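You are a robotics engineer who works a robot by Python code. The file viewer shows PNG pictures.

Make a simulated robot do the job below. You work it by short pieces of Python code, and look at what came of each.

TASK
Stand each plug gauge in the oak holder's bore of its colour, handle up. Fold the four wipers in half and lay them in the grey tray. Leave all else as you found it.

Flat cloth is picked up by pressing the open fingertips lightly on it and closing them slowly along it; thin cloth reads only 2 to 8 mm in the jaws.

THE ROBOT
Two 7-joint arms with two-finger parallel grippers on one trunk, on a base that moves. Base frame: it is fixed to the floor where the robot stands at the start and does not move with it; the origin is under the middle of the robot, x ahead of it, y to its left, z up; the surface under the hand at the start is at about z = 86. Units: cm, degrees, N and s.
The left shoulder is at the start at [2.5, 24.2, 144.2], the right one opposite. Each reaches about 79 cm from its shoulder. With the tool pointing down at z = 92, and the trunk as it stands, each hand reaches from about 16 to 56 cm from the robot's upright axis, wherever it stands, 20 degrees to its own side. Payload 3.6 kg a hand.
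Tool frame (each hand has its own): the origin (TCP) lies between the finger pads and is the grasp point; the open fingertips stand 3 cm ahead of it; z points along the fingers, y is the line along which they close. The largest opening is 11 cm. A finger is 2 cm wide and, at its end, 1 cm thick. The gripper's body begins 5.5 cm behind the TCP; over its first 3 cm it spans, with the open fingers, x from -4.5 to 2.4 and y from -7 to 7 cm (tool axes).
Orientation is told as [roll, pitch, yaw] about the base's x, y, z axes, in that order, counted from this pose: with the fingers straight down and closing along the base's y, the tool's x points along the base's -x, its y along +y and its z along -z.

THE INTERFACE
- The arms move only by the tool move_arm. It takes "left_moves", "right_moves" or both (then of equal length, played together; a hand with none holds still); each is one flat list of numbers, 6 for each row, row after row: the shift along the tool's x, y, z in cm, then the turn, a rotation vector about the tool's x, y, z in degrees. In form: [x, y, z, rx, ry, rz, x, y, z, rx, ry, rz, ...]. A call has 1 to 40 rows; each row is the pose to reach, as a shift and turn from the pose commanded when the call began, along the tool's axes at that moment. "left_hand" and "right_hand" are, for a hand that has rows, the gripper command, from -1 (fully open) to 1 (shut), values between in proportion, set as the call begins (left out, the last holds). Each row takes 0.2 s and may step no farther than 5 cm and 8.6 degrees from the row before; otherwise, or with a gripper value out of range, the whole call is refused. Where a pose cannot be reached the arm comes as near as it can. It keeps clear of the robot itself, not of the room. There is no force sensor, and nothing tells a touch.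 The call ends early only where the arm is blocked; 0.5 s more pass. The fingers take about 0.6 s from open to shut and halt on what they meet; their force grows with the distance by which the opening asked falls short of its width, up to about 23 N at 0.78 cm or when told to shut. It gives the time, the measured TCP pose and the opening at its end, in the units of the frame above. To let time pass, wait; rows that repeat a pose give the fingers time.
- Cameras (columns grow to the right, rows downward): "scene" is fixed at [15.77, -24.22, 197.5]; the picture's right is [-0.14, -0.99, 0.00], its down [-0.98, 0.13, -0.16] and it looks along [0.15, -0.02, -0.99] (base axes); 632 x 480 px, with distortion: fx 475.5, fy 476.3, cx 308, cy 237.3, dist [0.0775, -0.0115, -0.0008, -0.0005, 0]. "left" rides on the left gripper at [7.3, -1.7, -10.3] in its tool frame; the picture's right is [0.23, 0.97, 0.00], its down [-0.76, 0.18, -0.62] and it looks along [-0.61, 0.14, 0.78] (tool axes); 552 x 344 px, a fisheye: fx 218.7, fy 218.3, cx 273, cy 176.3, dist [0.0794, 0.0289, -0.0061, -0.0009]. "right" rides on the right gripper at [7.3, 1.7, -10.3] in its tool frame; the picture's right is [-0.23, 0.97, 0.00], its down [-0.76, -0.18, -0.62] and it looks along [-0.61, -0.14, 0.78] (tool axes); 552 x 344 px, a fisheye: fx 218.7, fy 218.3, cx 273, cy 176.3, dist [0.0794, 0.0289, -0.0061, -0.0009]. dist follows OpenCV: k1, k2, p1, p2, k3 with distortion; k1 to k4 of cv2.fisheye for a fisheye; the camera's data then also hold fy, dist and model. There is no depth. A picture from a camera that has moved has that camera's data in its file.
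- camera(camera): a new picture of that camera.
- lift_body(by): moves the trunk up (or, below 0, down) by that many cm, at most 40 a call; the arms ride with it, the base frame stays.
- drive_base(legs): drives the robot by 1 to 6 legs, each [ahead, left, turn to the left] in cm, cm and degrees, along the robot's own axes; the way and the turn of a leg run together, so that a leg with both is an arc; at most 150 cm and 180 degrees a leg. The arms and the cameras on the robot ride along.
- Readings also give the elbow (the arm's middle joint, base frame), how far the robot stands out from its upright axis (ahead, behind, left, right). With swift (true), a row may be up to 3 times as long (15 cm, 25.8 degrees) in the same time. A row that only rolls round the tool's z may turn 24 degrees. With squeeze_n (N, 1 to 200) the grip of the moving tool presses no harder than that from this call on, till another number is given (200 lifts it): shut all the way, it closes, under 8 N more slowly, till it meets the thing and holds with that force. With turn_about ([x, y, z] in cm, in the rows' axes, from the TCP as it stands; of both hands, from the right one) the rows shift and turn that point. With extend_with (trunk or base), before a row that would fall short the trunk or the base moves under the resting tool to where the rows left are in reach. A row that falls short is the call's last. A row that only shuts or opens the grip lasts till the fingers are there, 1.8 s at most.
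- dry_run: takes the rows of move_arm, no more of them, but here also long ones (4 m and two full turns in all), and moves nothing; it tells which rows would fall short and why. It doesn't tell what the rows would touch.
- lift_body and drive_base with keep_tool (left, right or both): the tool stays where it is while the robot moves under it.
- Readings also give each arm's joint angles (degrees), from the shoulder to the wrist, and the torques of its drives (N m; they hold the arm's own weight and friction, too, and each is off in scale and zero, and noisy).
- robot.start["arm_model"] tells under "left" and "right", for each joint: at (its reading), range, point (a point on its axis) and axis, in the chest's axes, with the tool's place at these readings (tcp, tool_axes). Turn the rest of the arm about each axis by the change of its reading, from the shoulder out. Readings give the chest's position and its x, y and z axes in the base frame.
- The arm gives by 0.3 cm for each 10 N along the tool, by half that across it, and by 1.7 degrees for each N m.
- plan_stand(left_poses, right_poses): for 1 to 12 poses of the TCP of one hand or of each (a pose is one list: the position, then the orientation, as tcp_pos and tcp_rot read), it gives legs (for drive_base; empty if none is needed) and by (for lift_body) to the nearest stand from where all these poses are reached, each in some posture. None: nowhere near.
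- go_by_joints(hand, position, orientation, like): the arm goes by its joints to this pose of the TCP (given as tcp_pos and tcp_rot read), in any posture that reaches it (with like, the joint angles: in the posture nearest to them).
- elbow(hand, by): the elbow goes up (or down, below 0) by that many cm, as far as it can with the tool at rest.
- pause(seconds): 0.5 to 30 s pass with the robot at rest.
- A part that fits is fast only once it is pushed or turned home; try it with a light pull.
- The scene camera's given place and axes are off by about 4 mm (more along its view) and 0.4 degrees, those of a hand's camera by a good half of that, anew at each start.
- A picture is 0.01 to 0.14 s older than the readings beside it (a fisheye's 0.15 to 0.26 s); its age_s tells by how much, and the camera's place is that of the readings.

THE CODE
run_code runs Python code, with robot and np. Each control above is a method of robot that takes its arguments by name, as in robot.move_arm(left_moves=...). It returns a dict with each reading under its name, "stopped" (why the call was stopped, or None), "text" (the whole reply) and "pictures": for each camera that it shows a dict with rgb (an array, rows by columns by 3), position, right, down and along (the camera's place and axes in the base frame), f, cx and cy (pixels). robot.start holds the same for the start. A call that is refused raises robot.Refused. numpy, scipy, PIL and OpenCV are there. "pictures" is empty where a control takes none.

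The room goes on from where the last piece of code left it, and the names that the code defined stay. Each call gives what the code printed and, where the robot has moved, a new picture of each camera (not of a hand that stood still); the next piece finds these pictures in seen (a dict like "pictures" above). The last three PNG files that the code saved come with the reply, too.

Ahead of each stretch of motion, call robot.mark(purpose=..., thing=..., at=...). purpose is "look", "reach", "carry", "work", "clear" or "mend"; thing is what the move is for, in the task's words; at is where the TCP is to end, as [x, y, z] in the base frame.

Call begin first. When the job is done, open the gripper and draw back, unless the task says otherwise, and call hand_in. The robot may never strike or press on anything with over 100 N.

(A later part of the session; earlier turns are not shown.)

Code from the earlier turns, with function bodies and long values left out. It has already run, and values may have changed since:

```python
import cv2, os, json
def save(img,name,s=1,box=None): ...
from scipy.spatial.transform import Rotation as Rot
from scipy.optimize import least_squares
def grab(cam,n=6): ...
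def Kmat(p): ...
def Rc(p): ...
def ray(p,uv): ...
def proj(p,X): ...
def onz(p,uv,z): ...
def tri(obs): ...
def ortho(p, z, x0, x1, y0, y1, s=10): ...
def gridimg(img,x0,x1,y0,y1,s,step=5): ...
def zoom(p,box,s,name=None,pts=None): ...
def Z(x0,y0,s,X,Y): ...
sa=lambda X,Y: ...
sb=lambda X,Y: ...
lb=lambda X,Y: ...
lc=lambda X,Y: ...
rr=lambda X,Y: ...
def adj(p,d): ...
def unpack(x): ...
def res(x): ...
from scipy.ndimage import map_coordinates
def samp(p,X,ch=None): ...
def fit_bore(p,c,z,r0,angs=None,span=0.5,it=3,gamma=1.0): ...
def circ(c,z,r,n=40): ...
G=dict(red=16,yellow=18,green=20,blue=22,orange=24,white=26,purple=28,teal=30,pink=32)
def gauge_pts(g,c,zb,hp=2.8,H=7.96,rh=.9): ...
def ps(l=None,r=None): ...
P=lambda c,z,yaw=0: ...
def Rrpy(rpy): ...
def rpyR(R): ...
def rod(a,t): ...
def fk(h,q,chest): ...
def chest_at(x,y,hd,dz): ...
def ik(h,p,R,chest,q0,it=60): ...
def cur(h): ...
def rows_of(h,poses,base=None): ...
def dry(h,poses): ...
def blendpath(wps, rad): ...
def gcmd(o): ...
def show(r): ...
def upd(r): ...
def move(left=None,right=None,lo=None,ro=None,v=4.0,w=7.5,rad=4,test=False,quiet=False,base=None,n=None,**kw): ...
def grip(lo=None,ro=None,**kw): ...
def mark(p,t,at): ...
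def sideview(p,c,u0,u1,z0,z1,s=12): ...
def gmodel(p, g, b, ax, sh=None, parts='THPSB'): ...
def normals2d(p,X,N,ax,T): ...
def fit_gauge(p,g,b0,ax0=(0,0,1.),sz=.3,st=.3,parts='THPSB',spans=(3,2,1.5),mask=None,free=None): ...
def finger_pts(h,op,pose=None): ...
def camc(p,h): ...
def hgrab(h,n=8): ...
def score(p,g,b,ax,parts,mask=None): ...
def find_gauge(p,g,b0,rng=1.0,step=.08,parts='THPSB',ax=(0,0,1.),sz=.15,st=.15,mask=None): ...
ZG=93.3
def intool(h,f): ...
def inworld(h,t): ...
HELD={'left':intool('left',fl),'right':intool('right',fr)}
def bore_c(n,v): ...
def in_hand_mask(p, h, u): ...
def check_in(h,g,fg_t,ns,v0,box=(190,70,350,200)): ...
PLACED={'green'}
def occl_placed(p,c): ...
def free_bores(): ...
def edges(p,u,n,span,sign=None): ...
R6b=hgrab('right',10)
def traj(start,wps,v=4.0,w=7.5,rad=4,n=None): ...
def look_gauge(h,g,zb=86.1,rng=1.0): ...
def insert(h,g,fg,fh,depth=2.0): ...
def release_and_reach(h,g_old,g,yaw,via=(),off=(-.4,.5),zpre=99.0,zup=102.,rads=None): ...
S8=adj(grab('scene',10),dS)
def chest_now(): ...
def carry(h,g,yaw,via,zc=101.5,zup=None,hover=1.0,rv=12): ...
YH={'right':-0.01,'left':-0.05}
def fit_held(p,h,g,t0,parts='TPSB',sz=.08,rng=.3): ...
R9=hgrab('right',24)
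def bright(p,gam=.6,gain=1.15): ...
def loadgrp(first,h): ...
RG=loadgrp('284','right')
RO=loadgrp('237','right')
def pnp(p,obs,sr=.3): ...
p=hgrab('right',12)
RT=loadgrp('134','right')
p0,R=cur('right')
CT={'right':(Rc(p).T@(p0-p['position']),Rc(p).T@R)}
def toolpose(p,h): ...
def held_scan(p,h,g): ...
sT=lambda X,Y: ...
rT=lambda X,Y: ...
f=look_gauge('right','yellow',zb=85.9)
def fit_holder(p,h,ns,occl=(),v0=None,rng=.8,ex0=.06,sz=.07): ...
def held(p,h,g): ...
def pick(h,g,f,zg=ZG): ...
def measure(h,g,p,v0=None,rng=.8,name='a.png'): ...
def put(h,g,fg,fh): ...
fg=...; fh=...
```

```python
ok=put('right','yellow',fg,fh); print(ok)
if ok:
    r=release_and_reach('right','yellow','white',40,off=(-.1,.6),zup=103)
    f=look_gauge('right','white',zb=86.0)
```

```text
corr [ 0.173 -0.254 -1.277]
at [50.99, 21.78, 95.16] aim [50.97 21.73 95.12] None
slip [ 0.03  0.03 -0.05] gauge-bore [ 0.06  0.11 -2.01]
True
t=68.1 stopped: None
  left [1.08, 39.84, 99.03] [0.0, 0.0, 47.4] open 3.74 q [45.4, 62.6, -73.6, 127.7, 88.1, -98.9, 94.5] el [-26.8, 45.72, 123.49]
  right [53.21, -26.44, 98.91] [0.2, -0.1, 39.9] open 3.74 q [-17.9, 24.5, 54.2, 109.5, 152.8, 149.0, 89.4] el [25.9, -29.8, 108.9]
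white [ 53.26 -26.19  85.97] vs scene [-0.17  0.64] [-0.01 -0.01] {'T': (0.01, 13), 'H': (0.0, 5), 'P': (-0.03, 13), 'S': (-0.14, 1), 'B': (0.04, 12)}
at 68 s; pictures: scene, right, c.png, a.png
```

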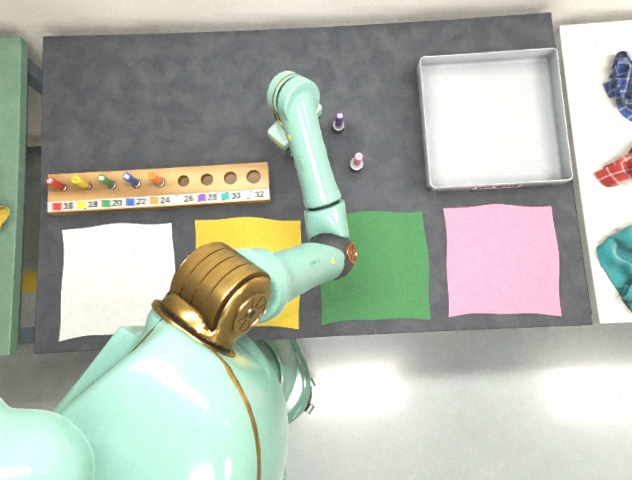

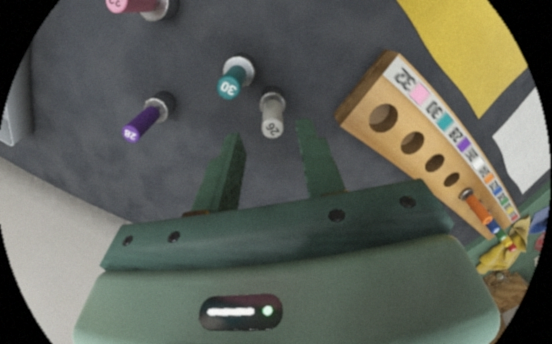

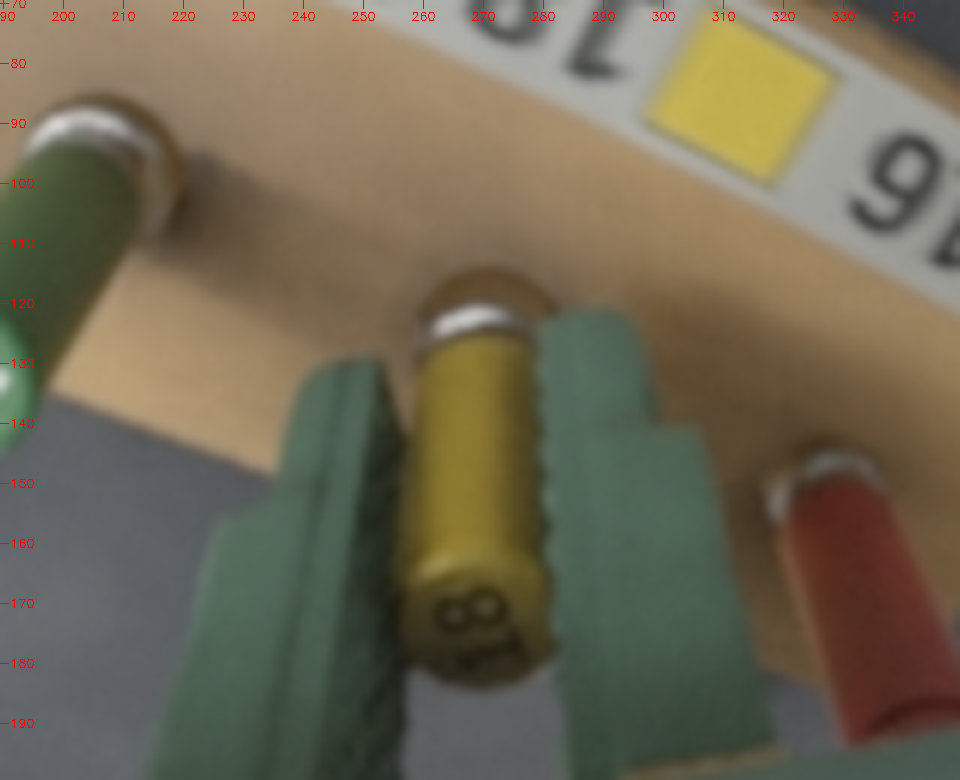

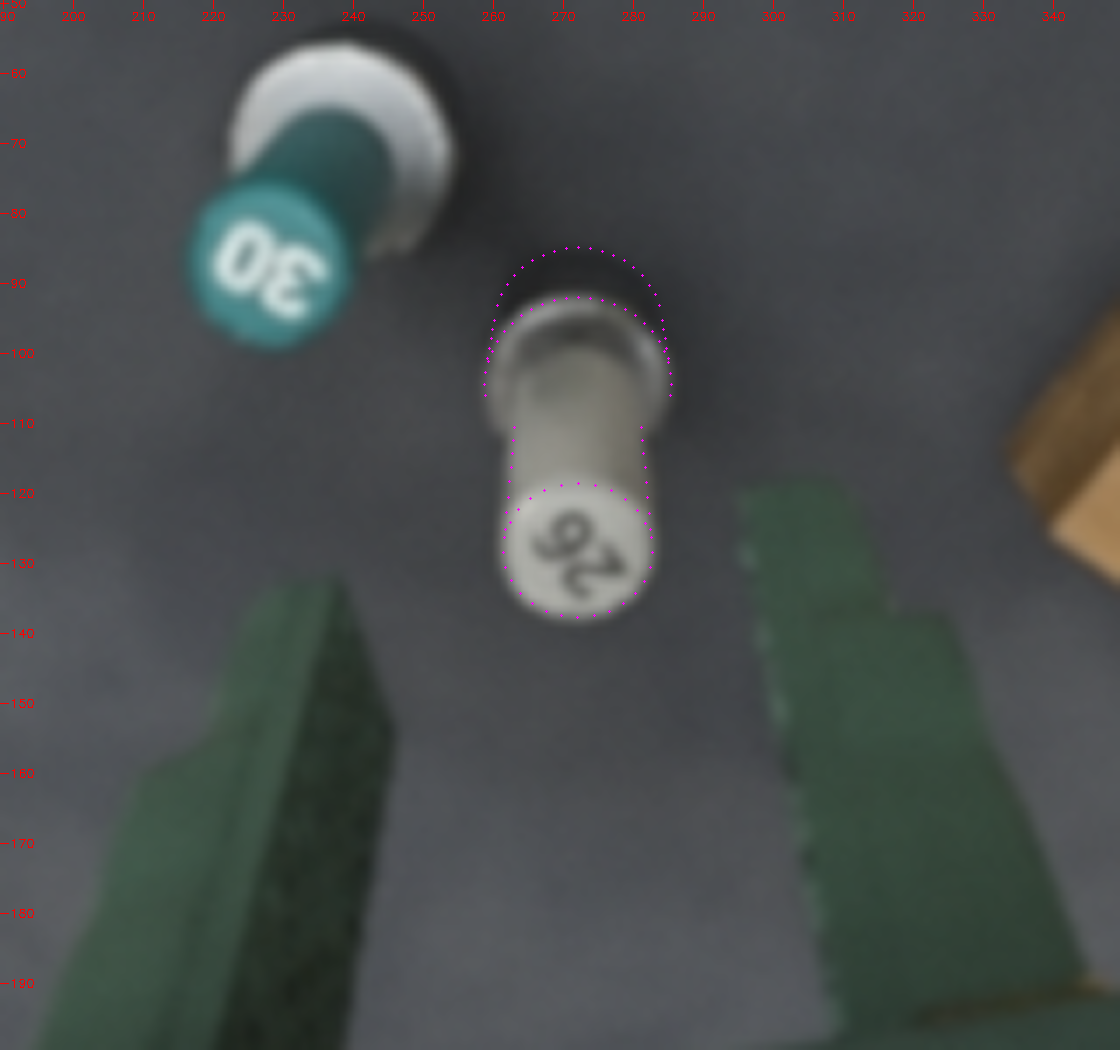

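```python
pick('right','white',f,93.2)
V0=np.array([-.3,.62,.03,-.17,0,0,0])
fg,fh=carry('right','white',25,[],zc=100.5,zup=100.5,hover=1.2)
```

```text
opening 1.66
in hand: scan -0.175 7.42 fit [-0.2   7.42 -0.07 -0.02] {'T': (0.28, 2), 'P': (0.11, 8), 'S': (-0.36, 3), 'B': (-0.02, 14)}
t=73.2 stopped: None
  left [1.1, 39.86, 99.02] [0.0, 0.0, 47.4] open 3.74 q [45.4, 62.6, -73.6, 127.7, 88.1, -98.9, 94.5] el [-26.8, 45.72, 123.49]
  right [49.54, 0.51, 98.15] [-0.1, -0.2, 25.0] open 1.66 q [3.3, 22.4, 7.5, 115.0, 135.0, 159.0, 135.9] el [31.48, -19.61, 106.49]
in hand: scan -0.175 7.38 fit [-0.16  7.38 -0.1   0.  ] {'T': (-0.25, 3), 'P': (0.05, 10), 'S': (-0.28, 1), 'B': (-0.07, 12)}
holder [-0.15  0.59  0.   -0.17 -0.01  0.01  0.01] {26: (0.05, 20), 28: (0.1, 54), 30: (0.08, 54), 32: (0.1, 44)}
bore - plug [ 0.135 -0.033 -1.27 ]
at 73 s; pictures: scene, right, b.png, a.png
```

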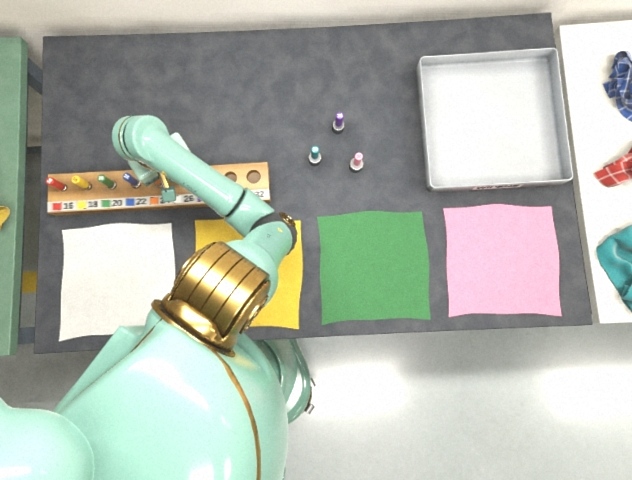

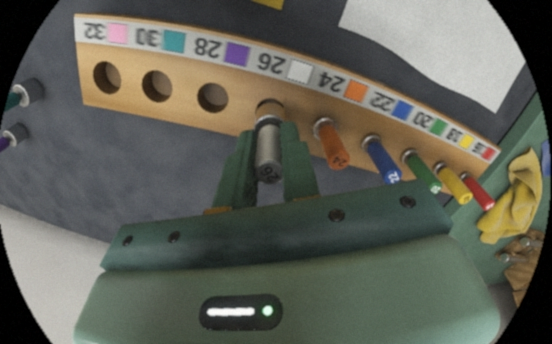

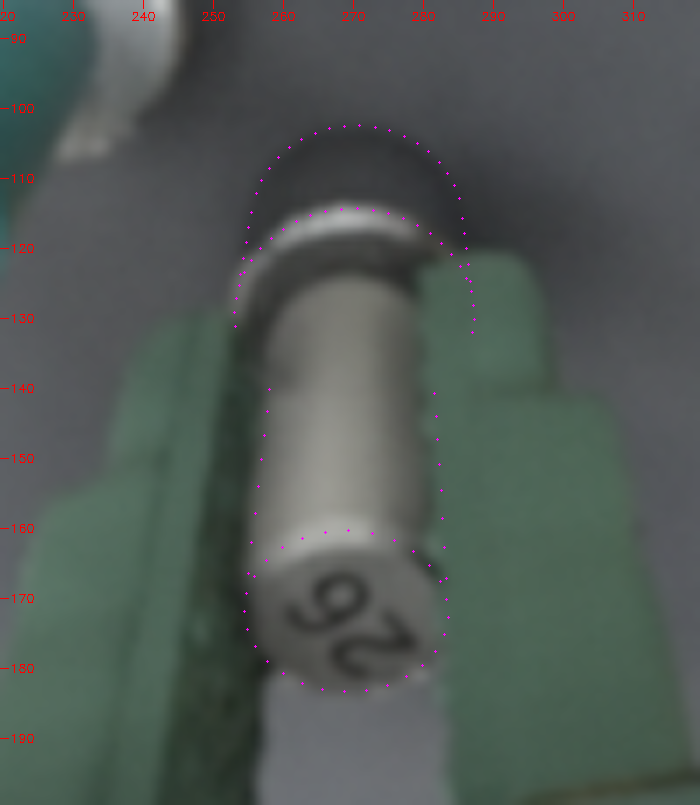

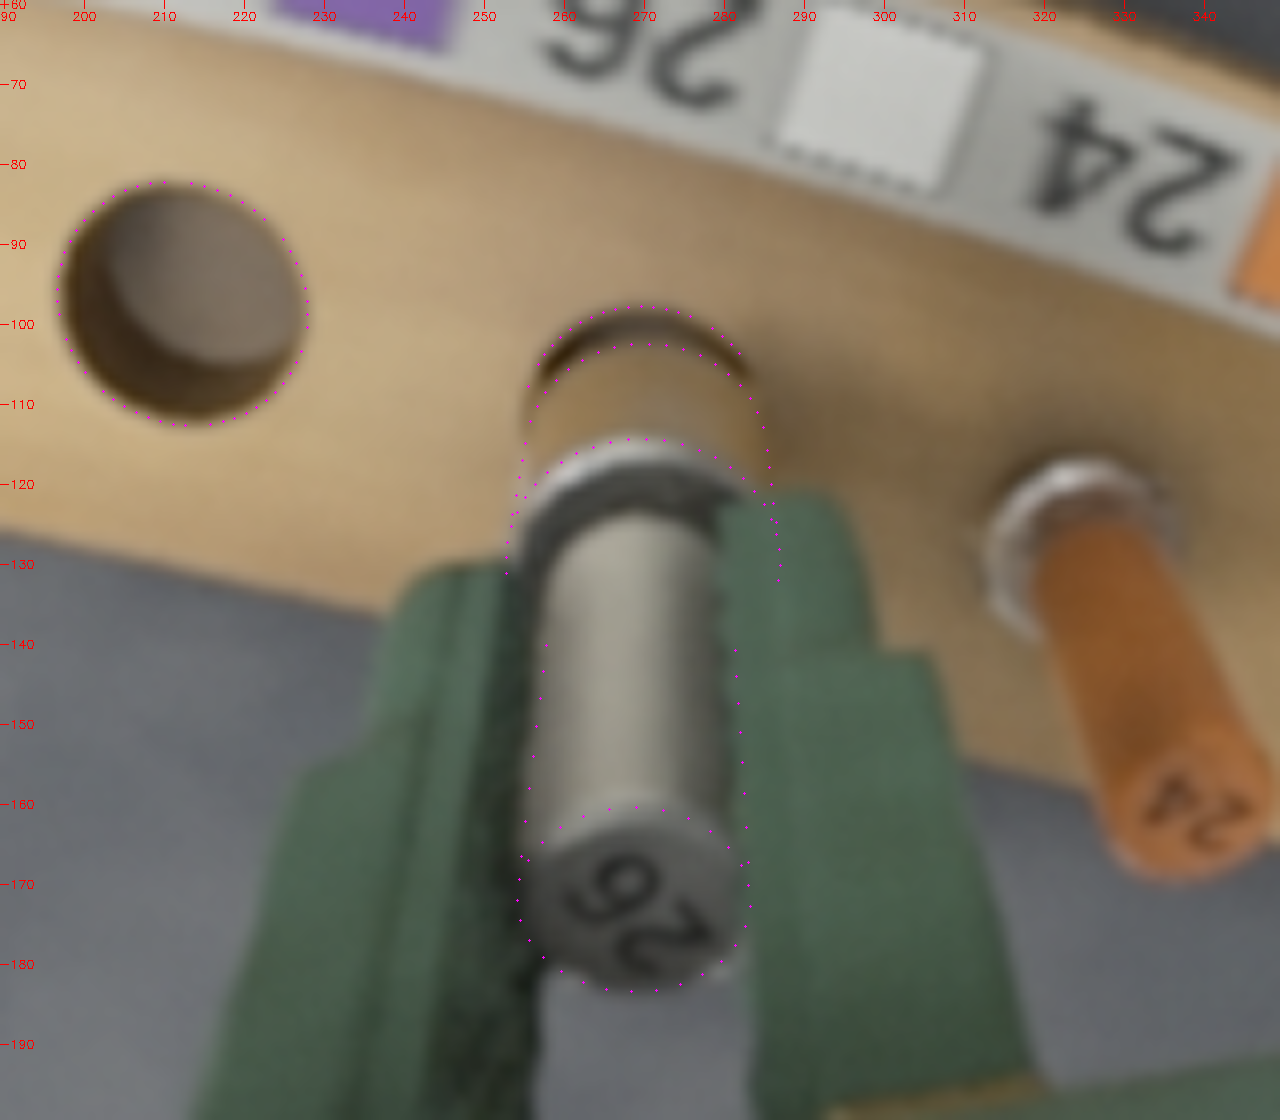

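```python
ok=put('right','white',fg,fh); print(ok)
if ok:
    r=release_and_reach('right','white','purple',15,off=(-.1,.65),zup=102.5)
    f=look_gauge('right','purple',zb=85.95)
```

```text
corr [ 0.135 -0.033 -1.27 ]
at [49.71, 0.51, 94.88] aim [49.68  0.48 94.88] None
slip [-0.01  0.   -0.04] gauge-bore [ 0.03  0.04 -2.04]
True
t=78.7 stopped: None
  left [1.08, 39.84, 99.02] [0.0, 0.0, 47.4] open 3.74 q [45.4, 62.6, -73.7, 127.7, 88.0, -98.8, 94.4] el [-26.81, 45.59, 123.5]
  right [58.8, -37.3, 98.97] [0.2, 0.1, 15.1] open 3.77 q [-7.7, 32.7, 68.1, 84.2, 146.5, 142.7, 94.1] el [32.1, -29.1, 110.61]
purple [ 58.9  -37.02  86.  ] vs scene [-0.14  0.74] [ 0.09 -0.  ] {'T': (0.01, 10), 'H': (-0.11, 4), 'P': (0.1, 15), 'B': (-0.09, 15)}
at 79 s; pictures: scene, right, c.png, a.png
```

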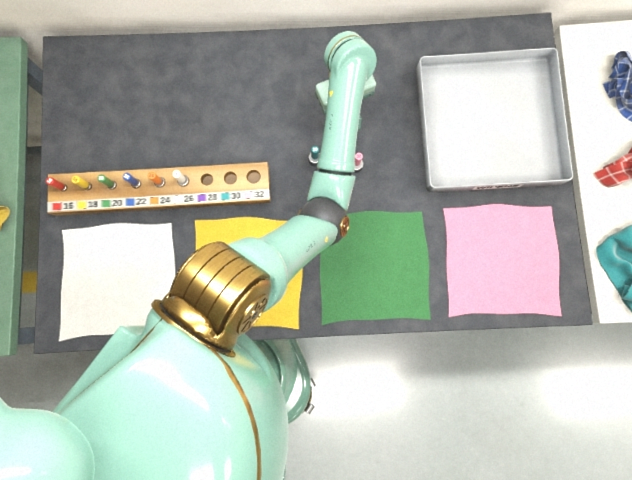

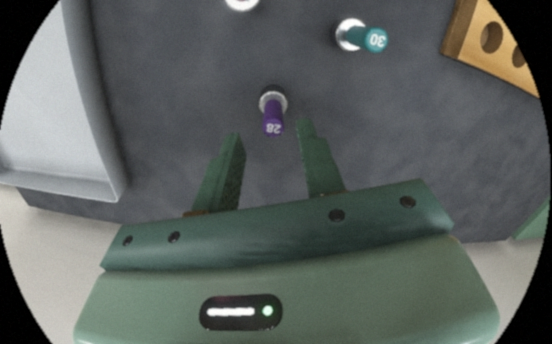

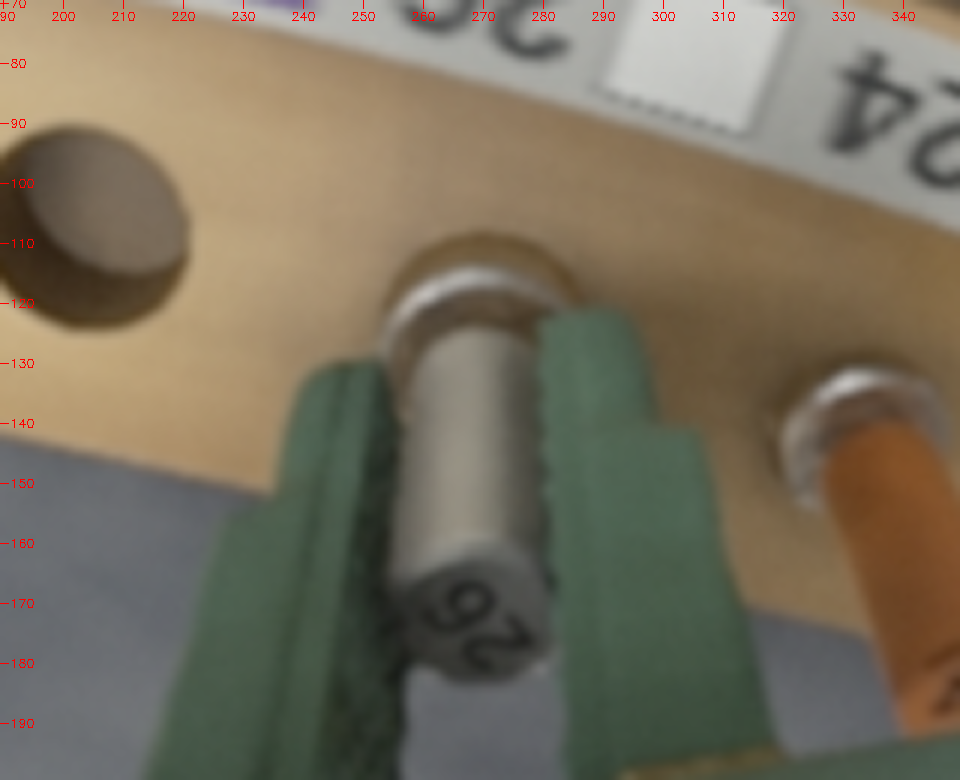

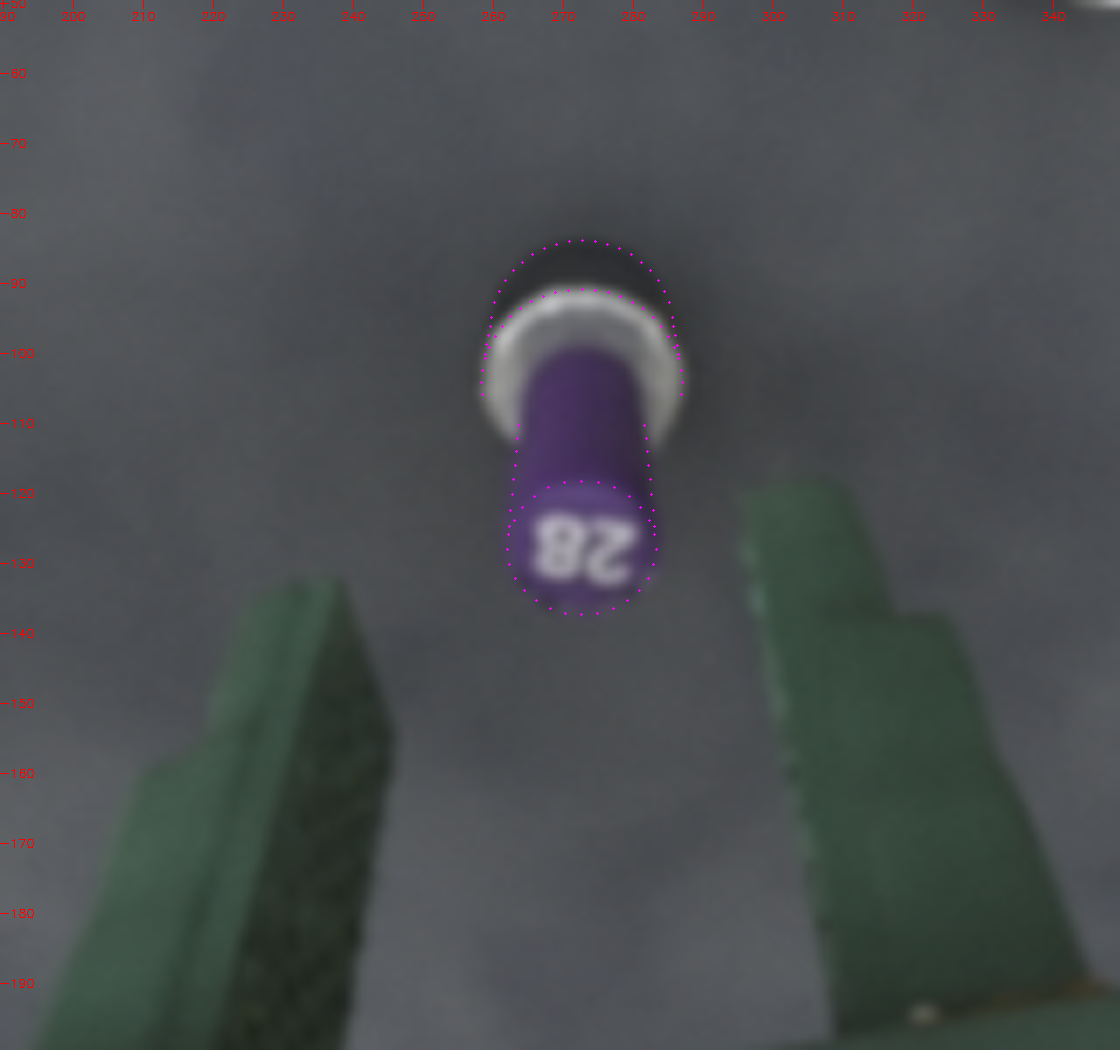

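```python
pick('right','purple',f,93.15)
V0=np.array([-.1,.6,-.02,-.17,0,0,0])
fg,fh=carry('right','purple',25,[([57,-23,100.7],[0,0,20])],zc=100.5,zup=100.5,hover=1.2)
```

```text
opening 1.68
in hand: scan -0.075 7.18 fit [-0.02  7.18 -0.37 -0.  ] {'T': (-0.14, 6), 'P': (0.11, 12), 'S': (-0.14, 2), 'B': (-0.14, 12)}
t=83.7 stopped: None
  left [1.1, 39.84, 99.03] [0.0, 0.0, 47.4] open 3.74 q [45.4, 62.6, -73.7, 127.7, 88.0, -98.8, 94.4] el [-26.81, 45.61, 123.49]
  right [49.54, -4.79, 97.77] [0.0, -0.2, 24.6] open 1.68 q [-3.8, 21.0, 17.6, 118.4, 135.7, 158.0, 129.1] el [28.79, -22.1, 106.3]
in hand: scan -0.075 7.18 fit [-0.05  7.18 -0.63  0.  ] {'T': (0.09, 2), 'P': (0.11, 10), 'S': (-0.14, 2), 'B': (-0.09, 8)}
holder [-0.23  0.61 -0.12 -0.18 -0.01  0.02  0.02] {28: (0.07, 25), 30: (0.09, 49), 32: (0.1, 51)}
bore - plug [-0.241 -0.064 -1.216]
at 84 s; pictures: scene, right, b.png, a.png
```

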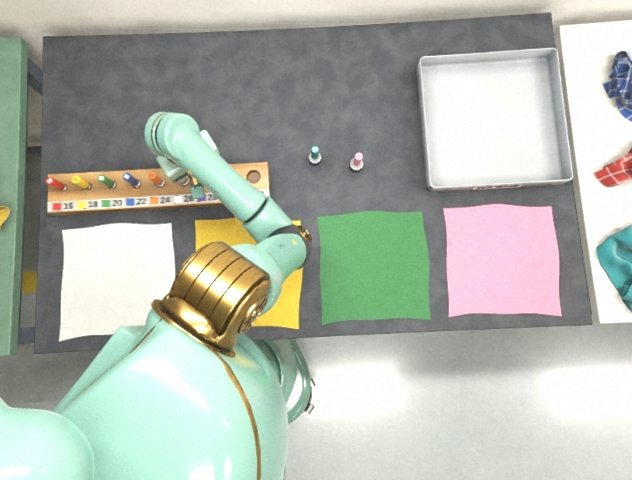

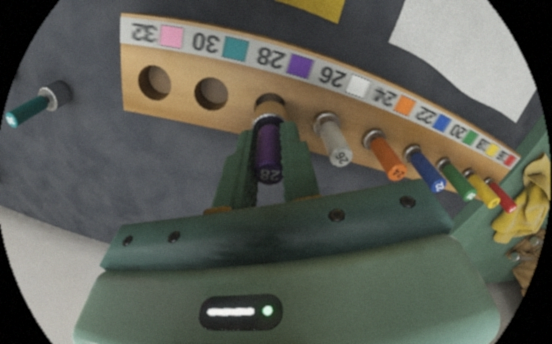

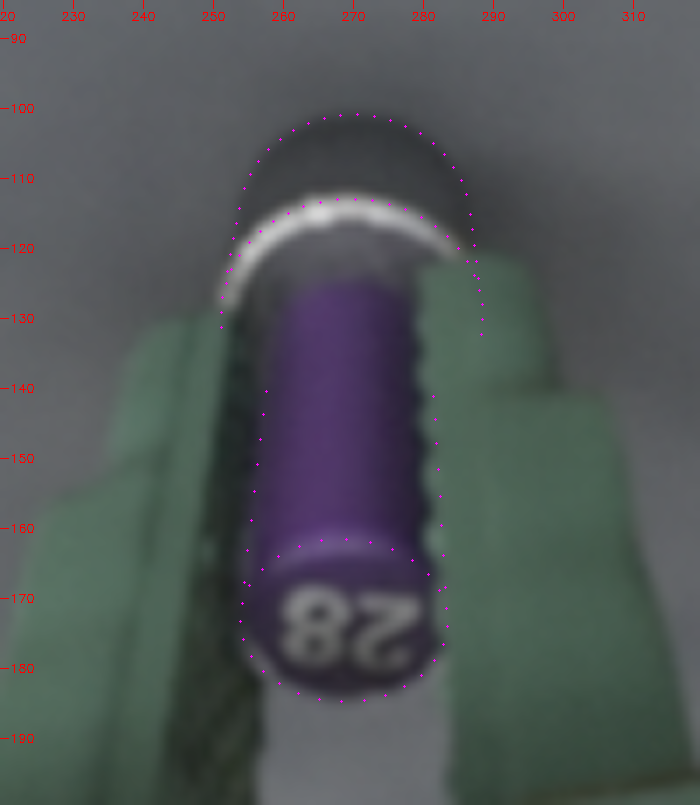

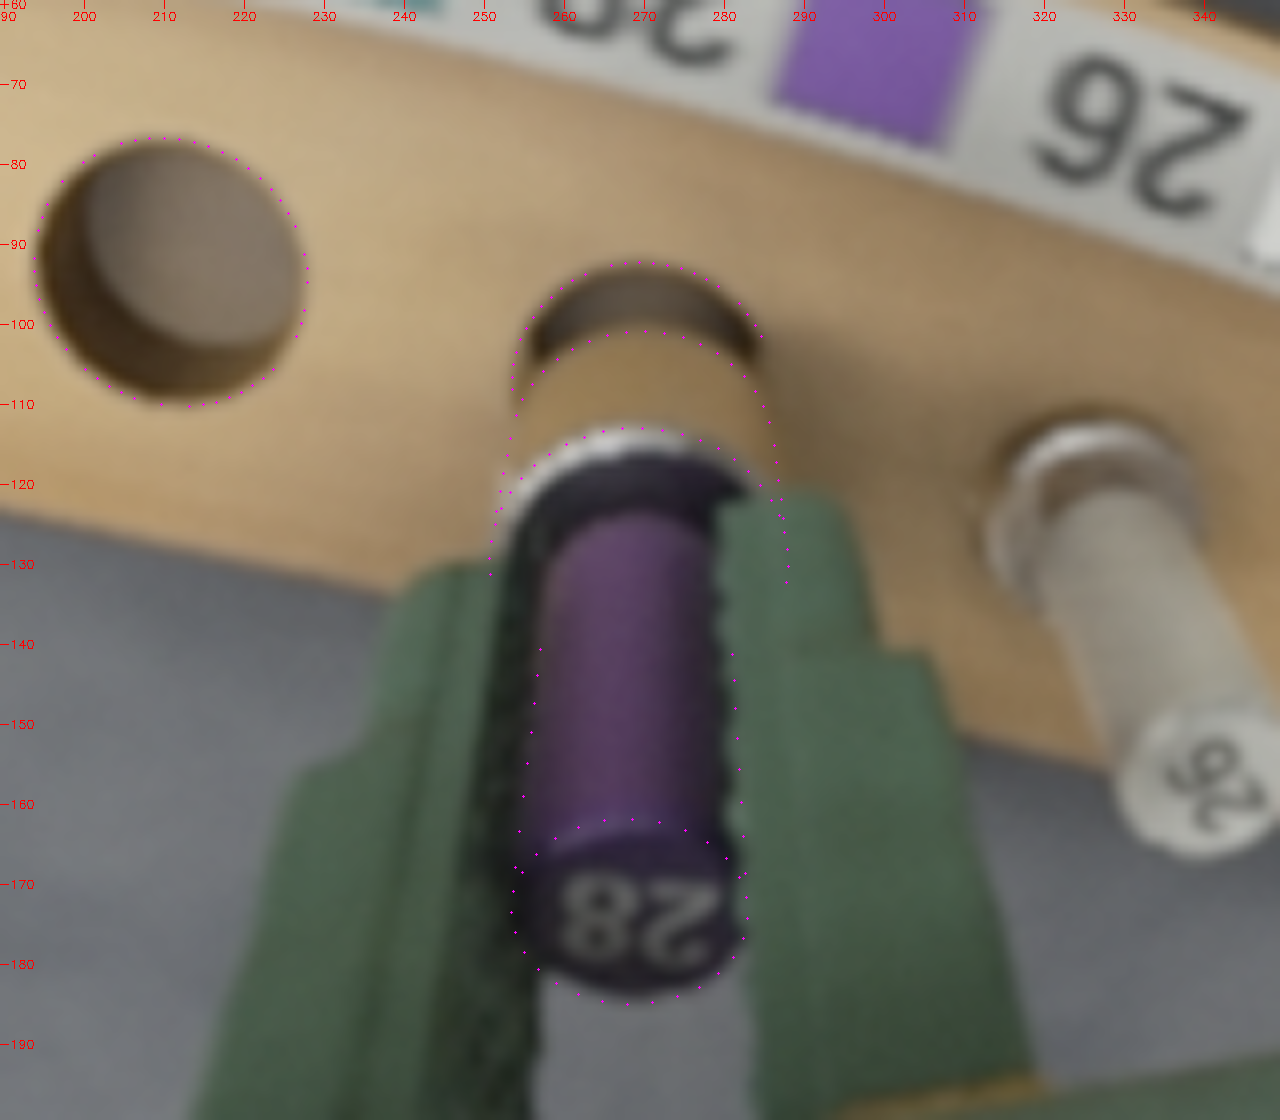

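```python
ok=put('right','purple',fg,fh); print(ok)
if ok:
    r=release_and_reach('right','purple','teal',20,off=(-.15,.7),zup=102.5)
    f=look_gauge('right','teal',zb=85.95)
```

```text
corr [-0.241 -0.064 -1.216]
at [49.34, -4.91, 94.54] aim [49.3  -4.85 94.55] None
slip [ 0.01  0.02 -0.04] gauge-bore [ 0.05 -0.04 -2.05]
True
t=88.7 stopped: None
  left [1.08, 39.84, 99.02] [0.0, 0.0, 47.4] open 3.74 q [45.5, 62.6, -73.6, 127.8, 88.2, -98.9, 94.5] el [-26.81, 45.69, 123.39]
  right [51.84, -30.47, 99.17] [-0.1, 0.3, 20.5] open 3.77 q [-20.8, 23.1, 60.9, 109.0, 152.5, 149.7, 101.8] el [24.39, -30.71, 109.1]
teal [ 51.82 -30.35  85.94] vs scene [-0.09  0.73] [-0.01 -0.01] {'T': (0.0, 6), 'H': (-0.23, 7), 'P': (0.07, 15), 'B': (-0.08, 9)}
at 89 s; pictures: scene, right, c.png, a.png
```

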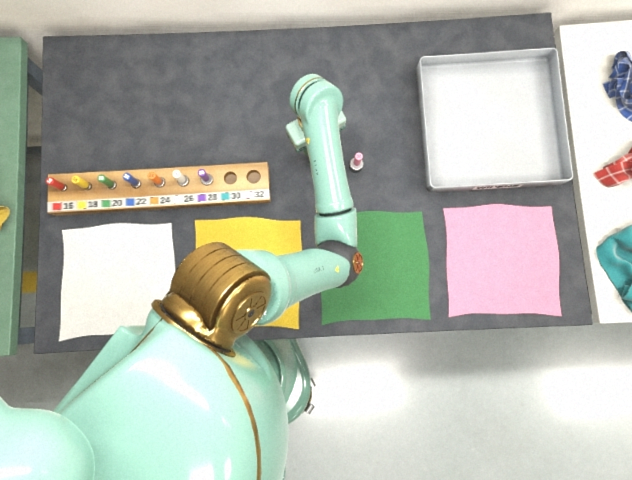

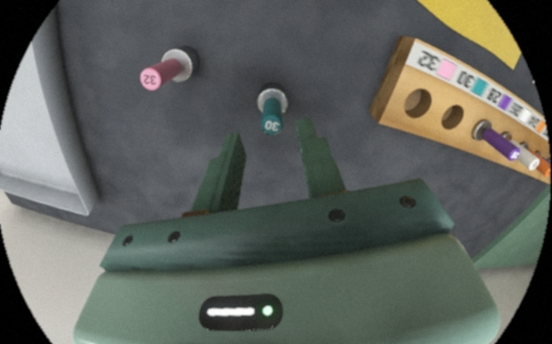

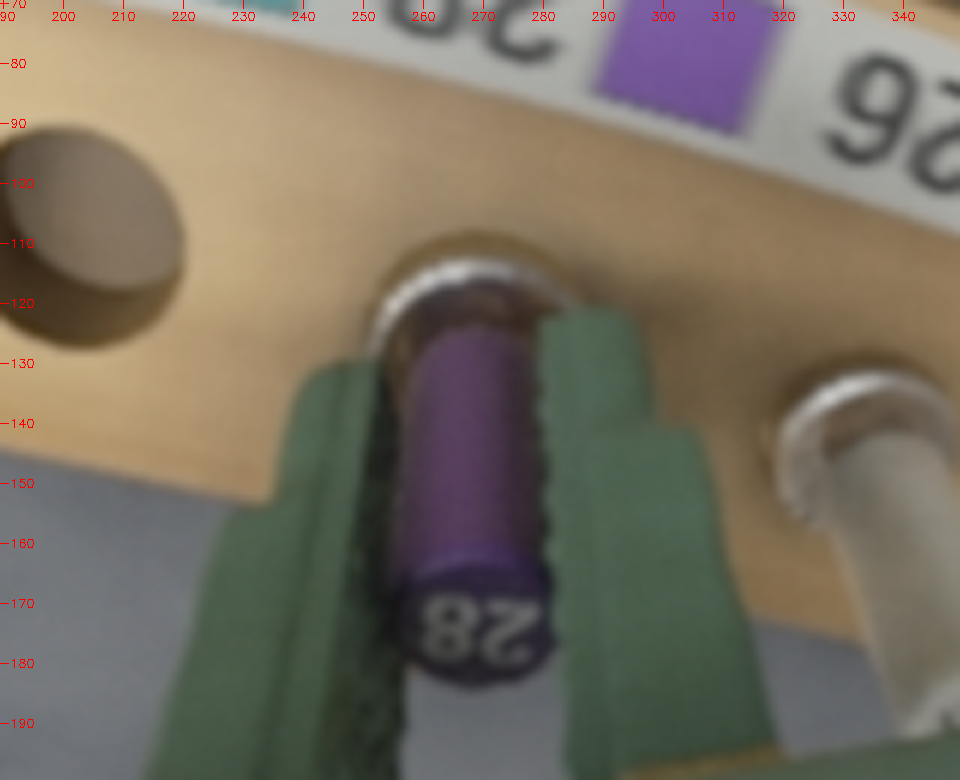

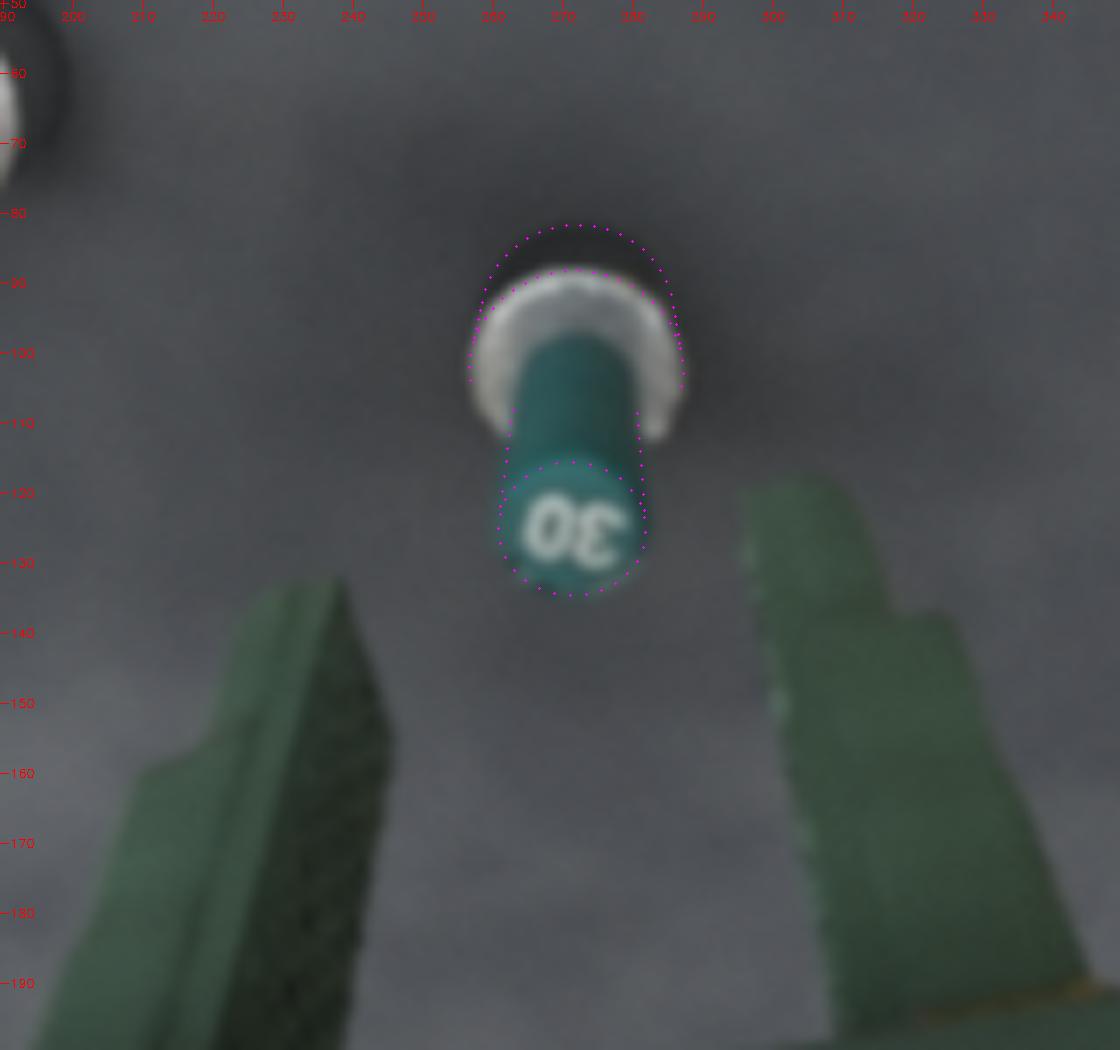

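```python
pick('right','teal',f,93.15)
V0=np.array([-.22,.63,-.12,-.18,0,0,0])
fg,fh=carry('right','teal',22,[],zc=100.3,zup=100.3,hover=1.2)
```

```text
opening 1.68
in hand: scan -0.025 7.18 fit [-0.02  7.18 -0.24 -0.  ] {'T': (-0.01, 10), 'P': (0.18, 12), 'S': (-0.2, 1), 'B': (-0.13, 11)}
t=93.4 stopped: None
  left [1.1, 39.85, 99.02] [0.0, 0.0, 47.4] open 3.74 q [45.4, 62.6, -73.7, 127.7, 88.1, -98.8, 94.4] el [-26.81, 45.6, 123.48]
  right [49.04, -10.2, 97.83] [0.0, -0.2, 22.1] open 1.66 q [-10.3, 18.9, 27.9, 121.8, 136.4, 158.0, 123.2] el [25.91, -24.31, 106.3]
in hand: scan -0.025 7.18 fit [0.02 7.18 0.02 0.01] {'T': (-0.22, 5), 'P': (-0.19, 8), 'S': (0.08, 1), 'B': (0.05, 9)}
holder [-0.15  0.62 -0.1  -0.17 -0.   -0.   -0.  ] {30: (0.12, 23), 32: (0.08, 50)}
bore - plug [ 0.026 -0.012 -1.249]
at 93 s; pictures: scene, right, b.png, a.png
```

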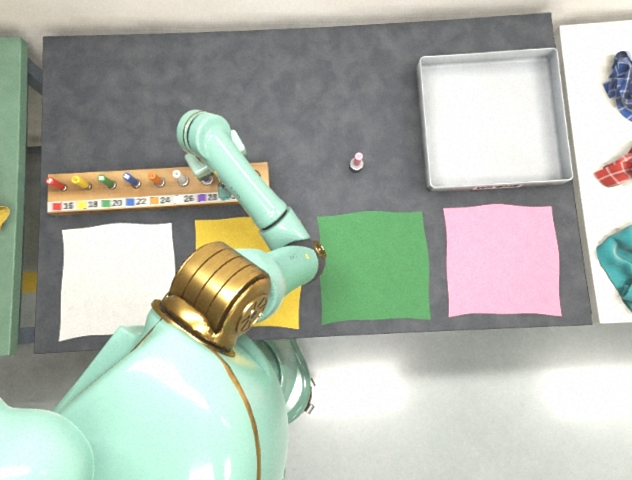

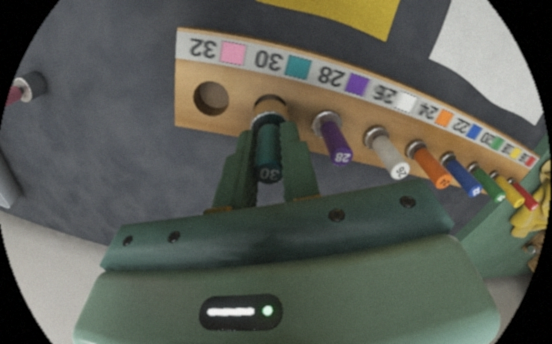

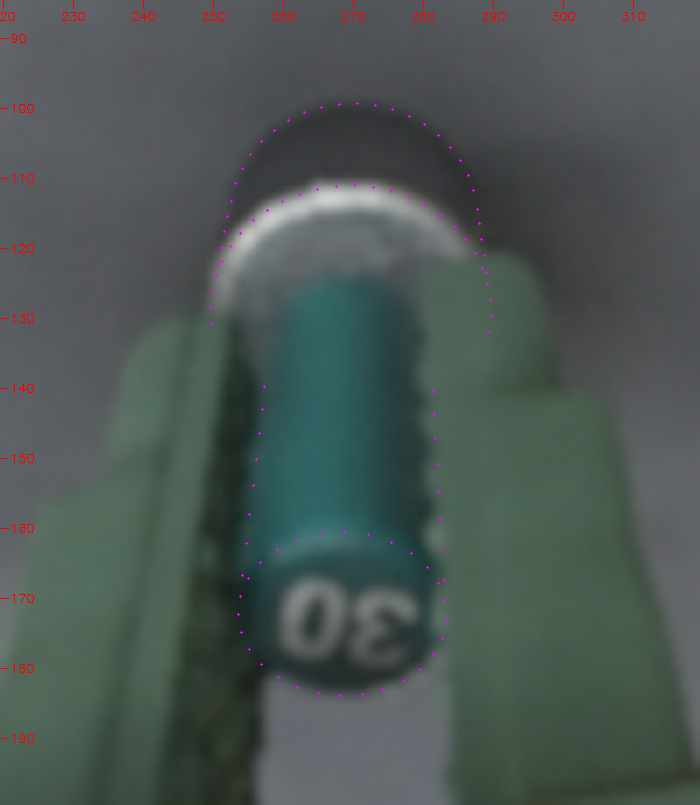

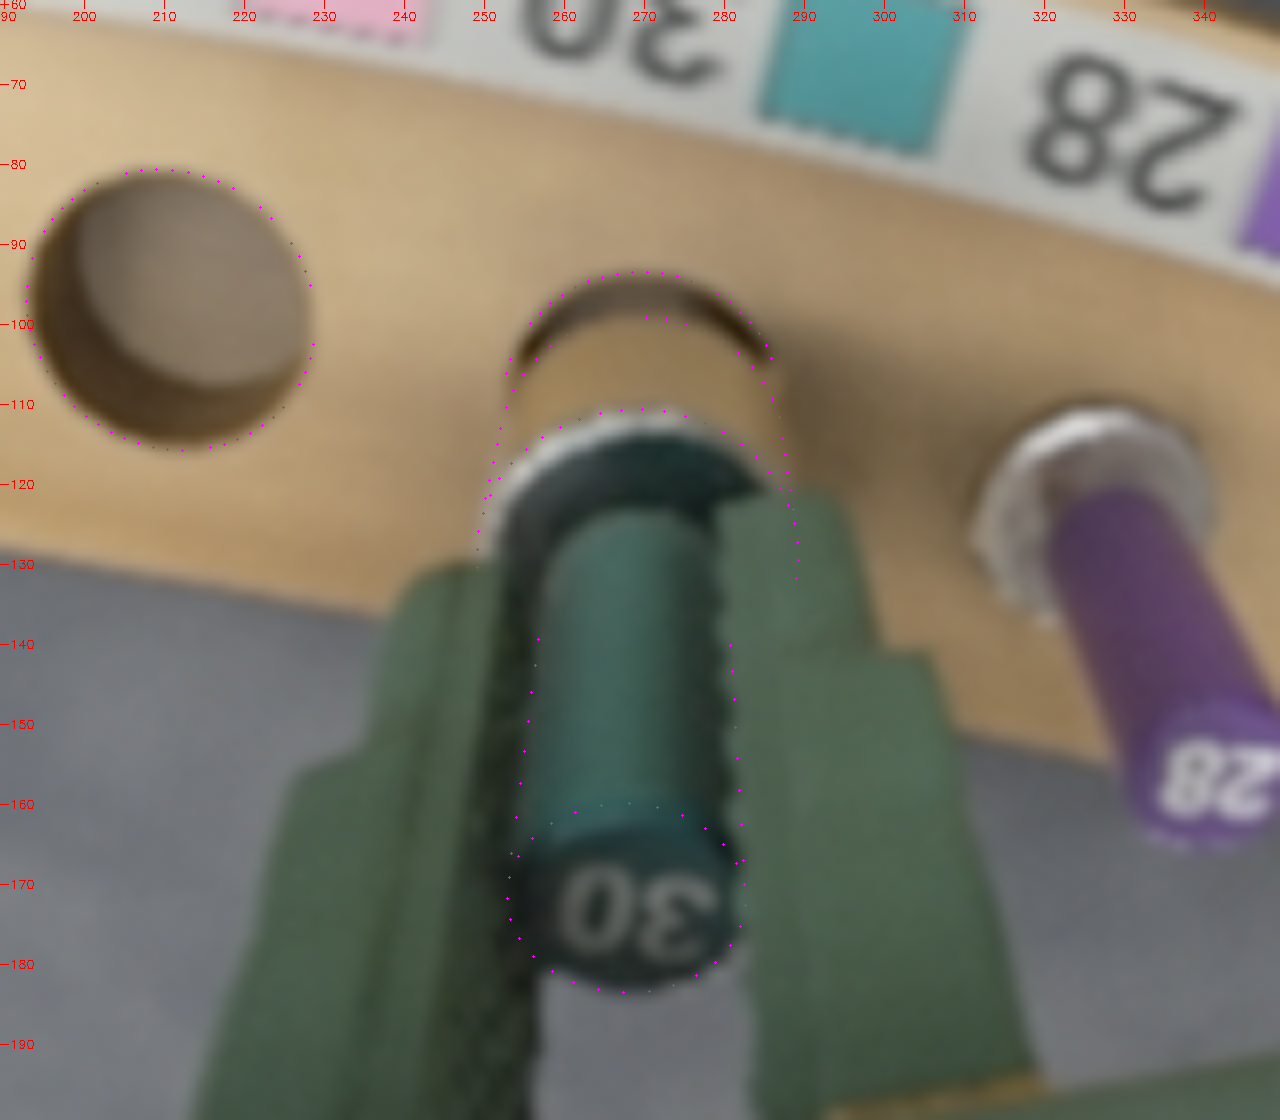

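```python
ok=put('right','teal',fg,fh); print(ok)
if ok:
    r=release_and_reach('right','teal','pink',15,off=(-.05,.75),zup=102.3)
    f=look_gauge('right','pink',zb=85.9)
```

```text
corr [ 0.026 -0.012 -1.249]
at [49.06, -10.23, 94.55] aim [ 49.07 -10.21  94.58] None
slip [ 0.04  0.02 -0.08] gauge-bore [ 0.03  0.   -2.11]
True
t=98.5 stopped: None
  left [1.09, 39.84, 99.03] [0.0, 0.0, 47.4] open 3.74 q [45.4, 62.6, -73.6, 127.7, 88.1, -98.9, 94.5] el [-26.8, 45.71, 123.5]
  right [48.91, -40.06, 99.11] [0.1, 0.2, 15.0] open 3.77 q [-23.4, 21.2, 76.3, 101.3, 153.2, 147.0, 91.3] el [22.61, -31.69, 109.6]
pink [ 49.02 -39.9   85.78] vs scene [0.05 0.73] [-0.   -0.08] {'T': (-0.0, 10), 'H': (0.03, 4), 'P': (0.24, 11), 'S': (0.29, 1), 'B': (-0.13, 13)}
at 98 s; pictures: scene, right, c.png, a.png
```

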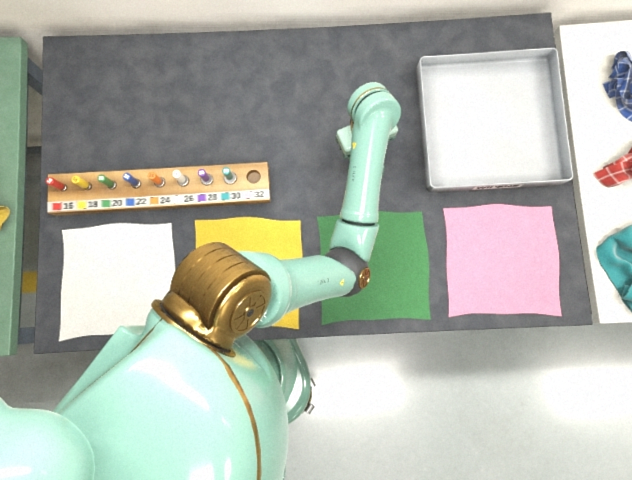

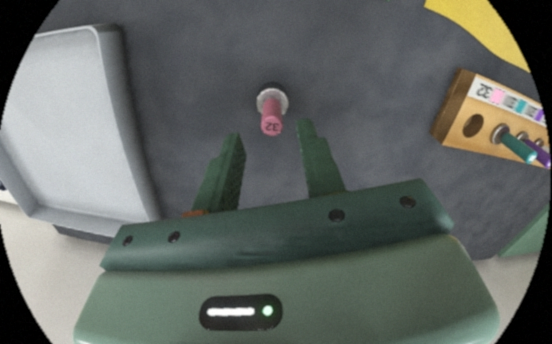

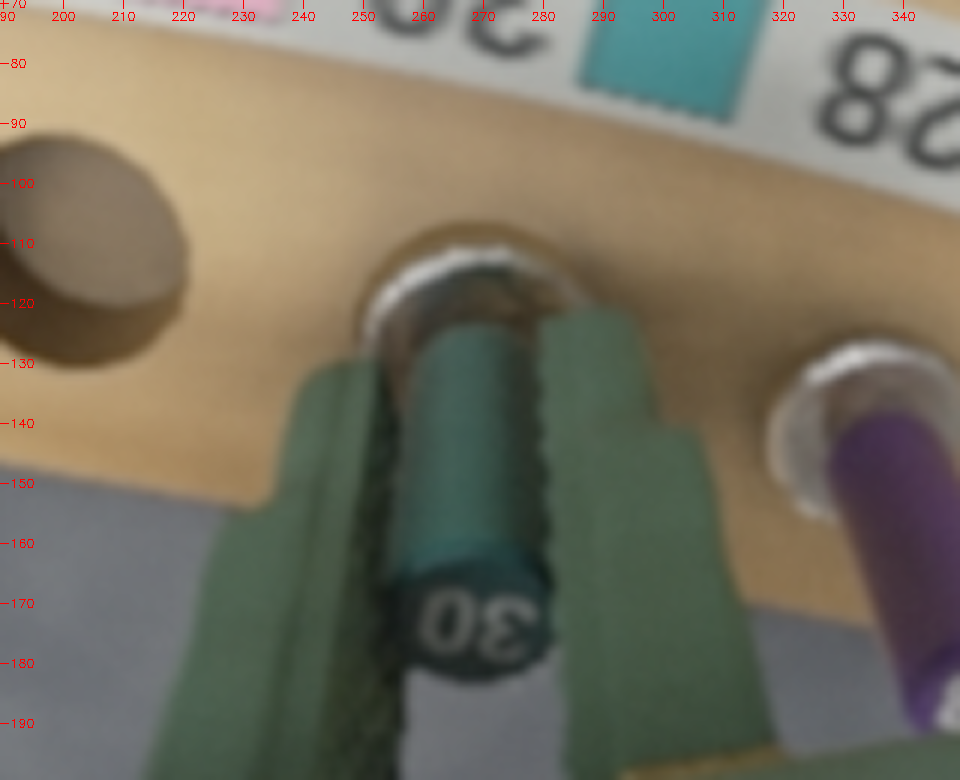

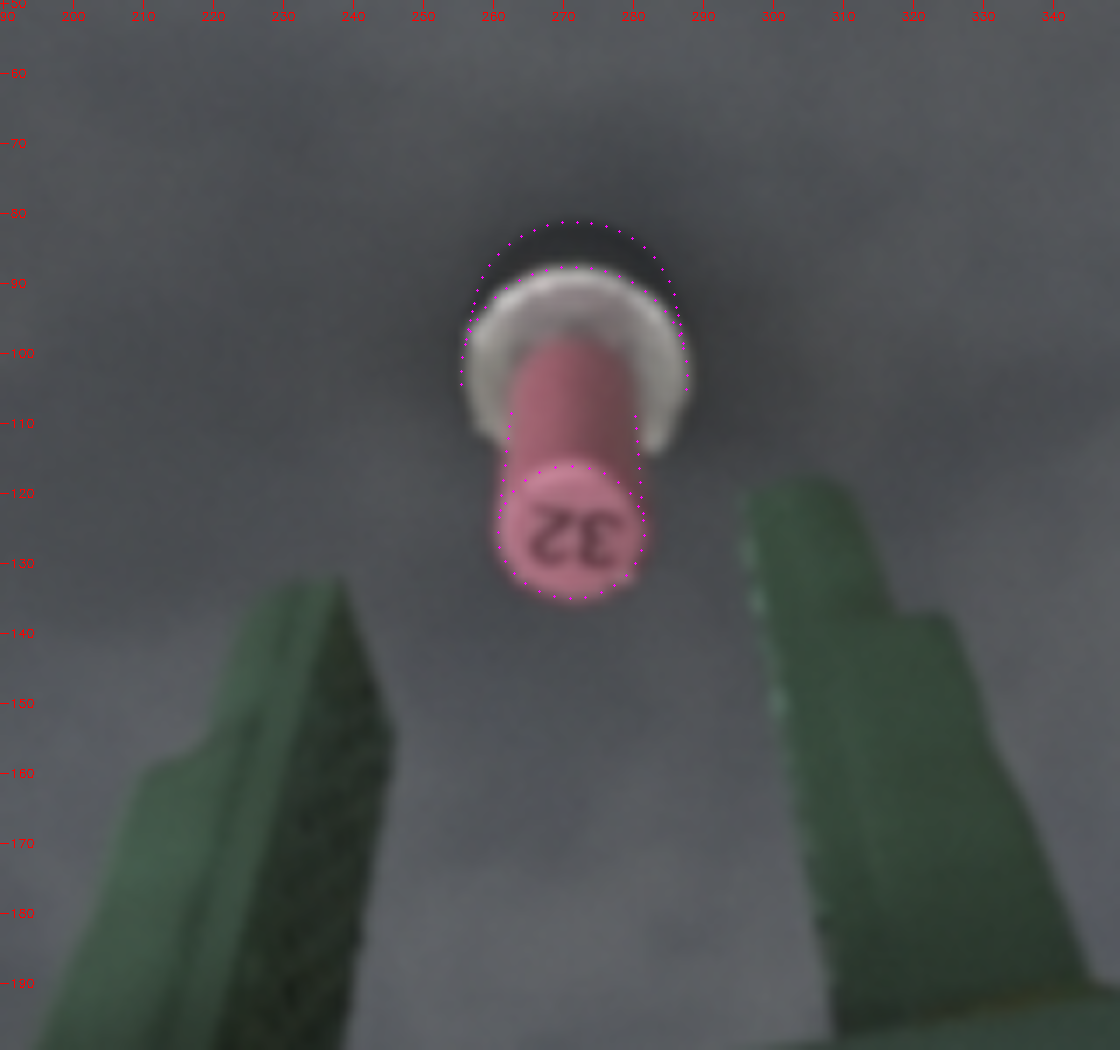

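```python
pick('right','pink',f,93.05)
V0=np.array([-.1,.63,-.13,-.18,0,0,0])
fg,fh=carry('right','pink',20,[],zc=100.3,zup=100.3,hover=1.2)
```

```text
opening 1.68
in hand: scan -0.025 7.18 fit [-0.01  7.18 -0.59  0.03] {'P': (0.05, 11), 'S': (-0.21, 2), 'B': (-0.05, 10)}
t=103.3 stopped: None
  left [1.1, 39.84, 99.03] [0.0, 0.0, 47.4] open 3.74 q [45.5, 62.6, -73.6, 127.8, 88.2, -98.9, 94.5] el [-26.8, 45.69, 123.4]
  right [48.84, -15.49, 97.7] [0.0, 0.0, 19.8] open 1.68 q [-13.9, 16.0, 38.5, 122.3, 135.9, 158.7, 114.7] el [23.71, -25.31, 106.2]
in hand: scan -0.05 7.22 fit [-0.02  7.22 -0.32  0.02] {'T': (-0.29, 8), 'P': (0.09, 10), 'S': (0.02, 4), 'B': (-0.1, 11)}
holder [-0.1   0.6  -0.13 -0.18  0.   -0.   -0.  ] {32: (0.07, 21)}
bore - plug [-0.132 -0.144 -1.112]
at 103 s; pictures: scene, right, b.png, a.png
```

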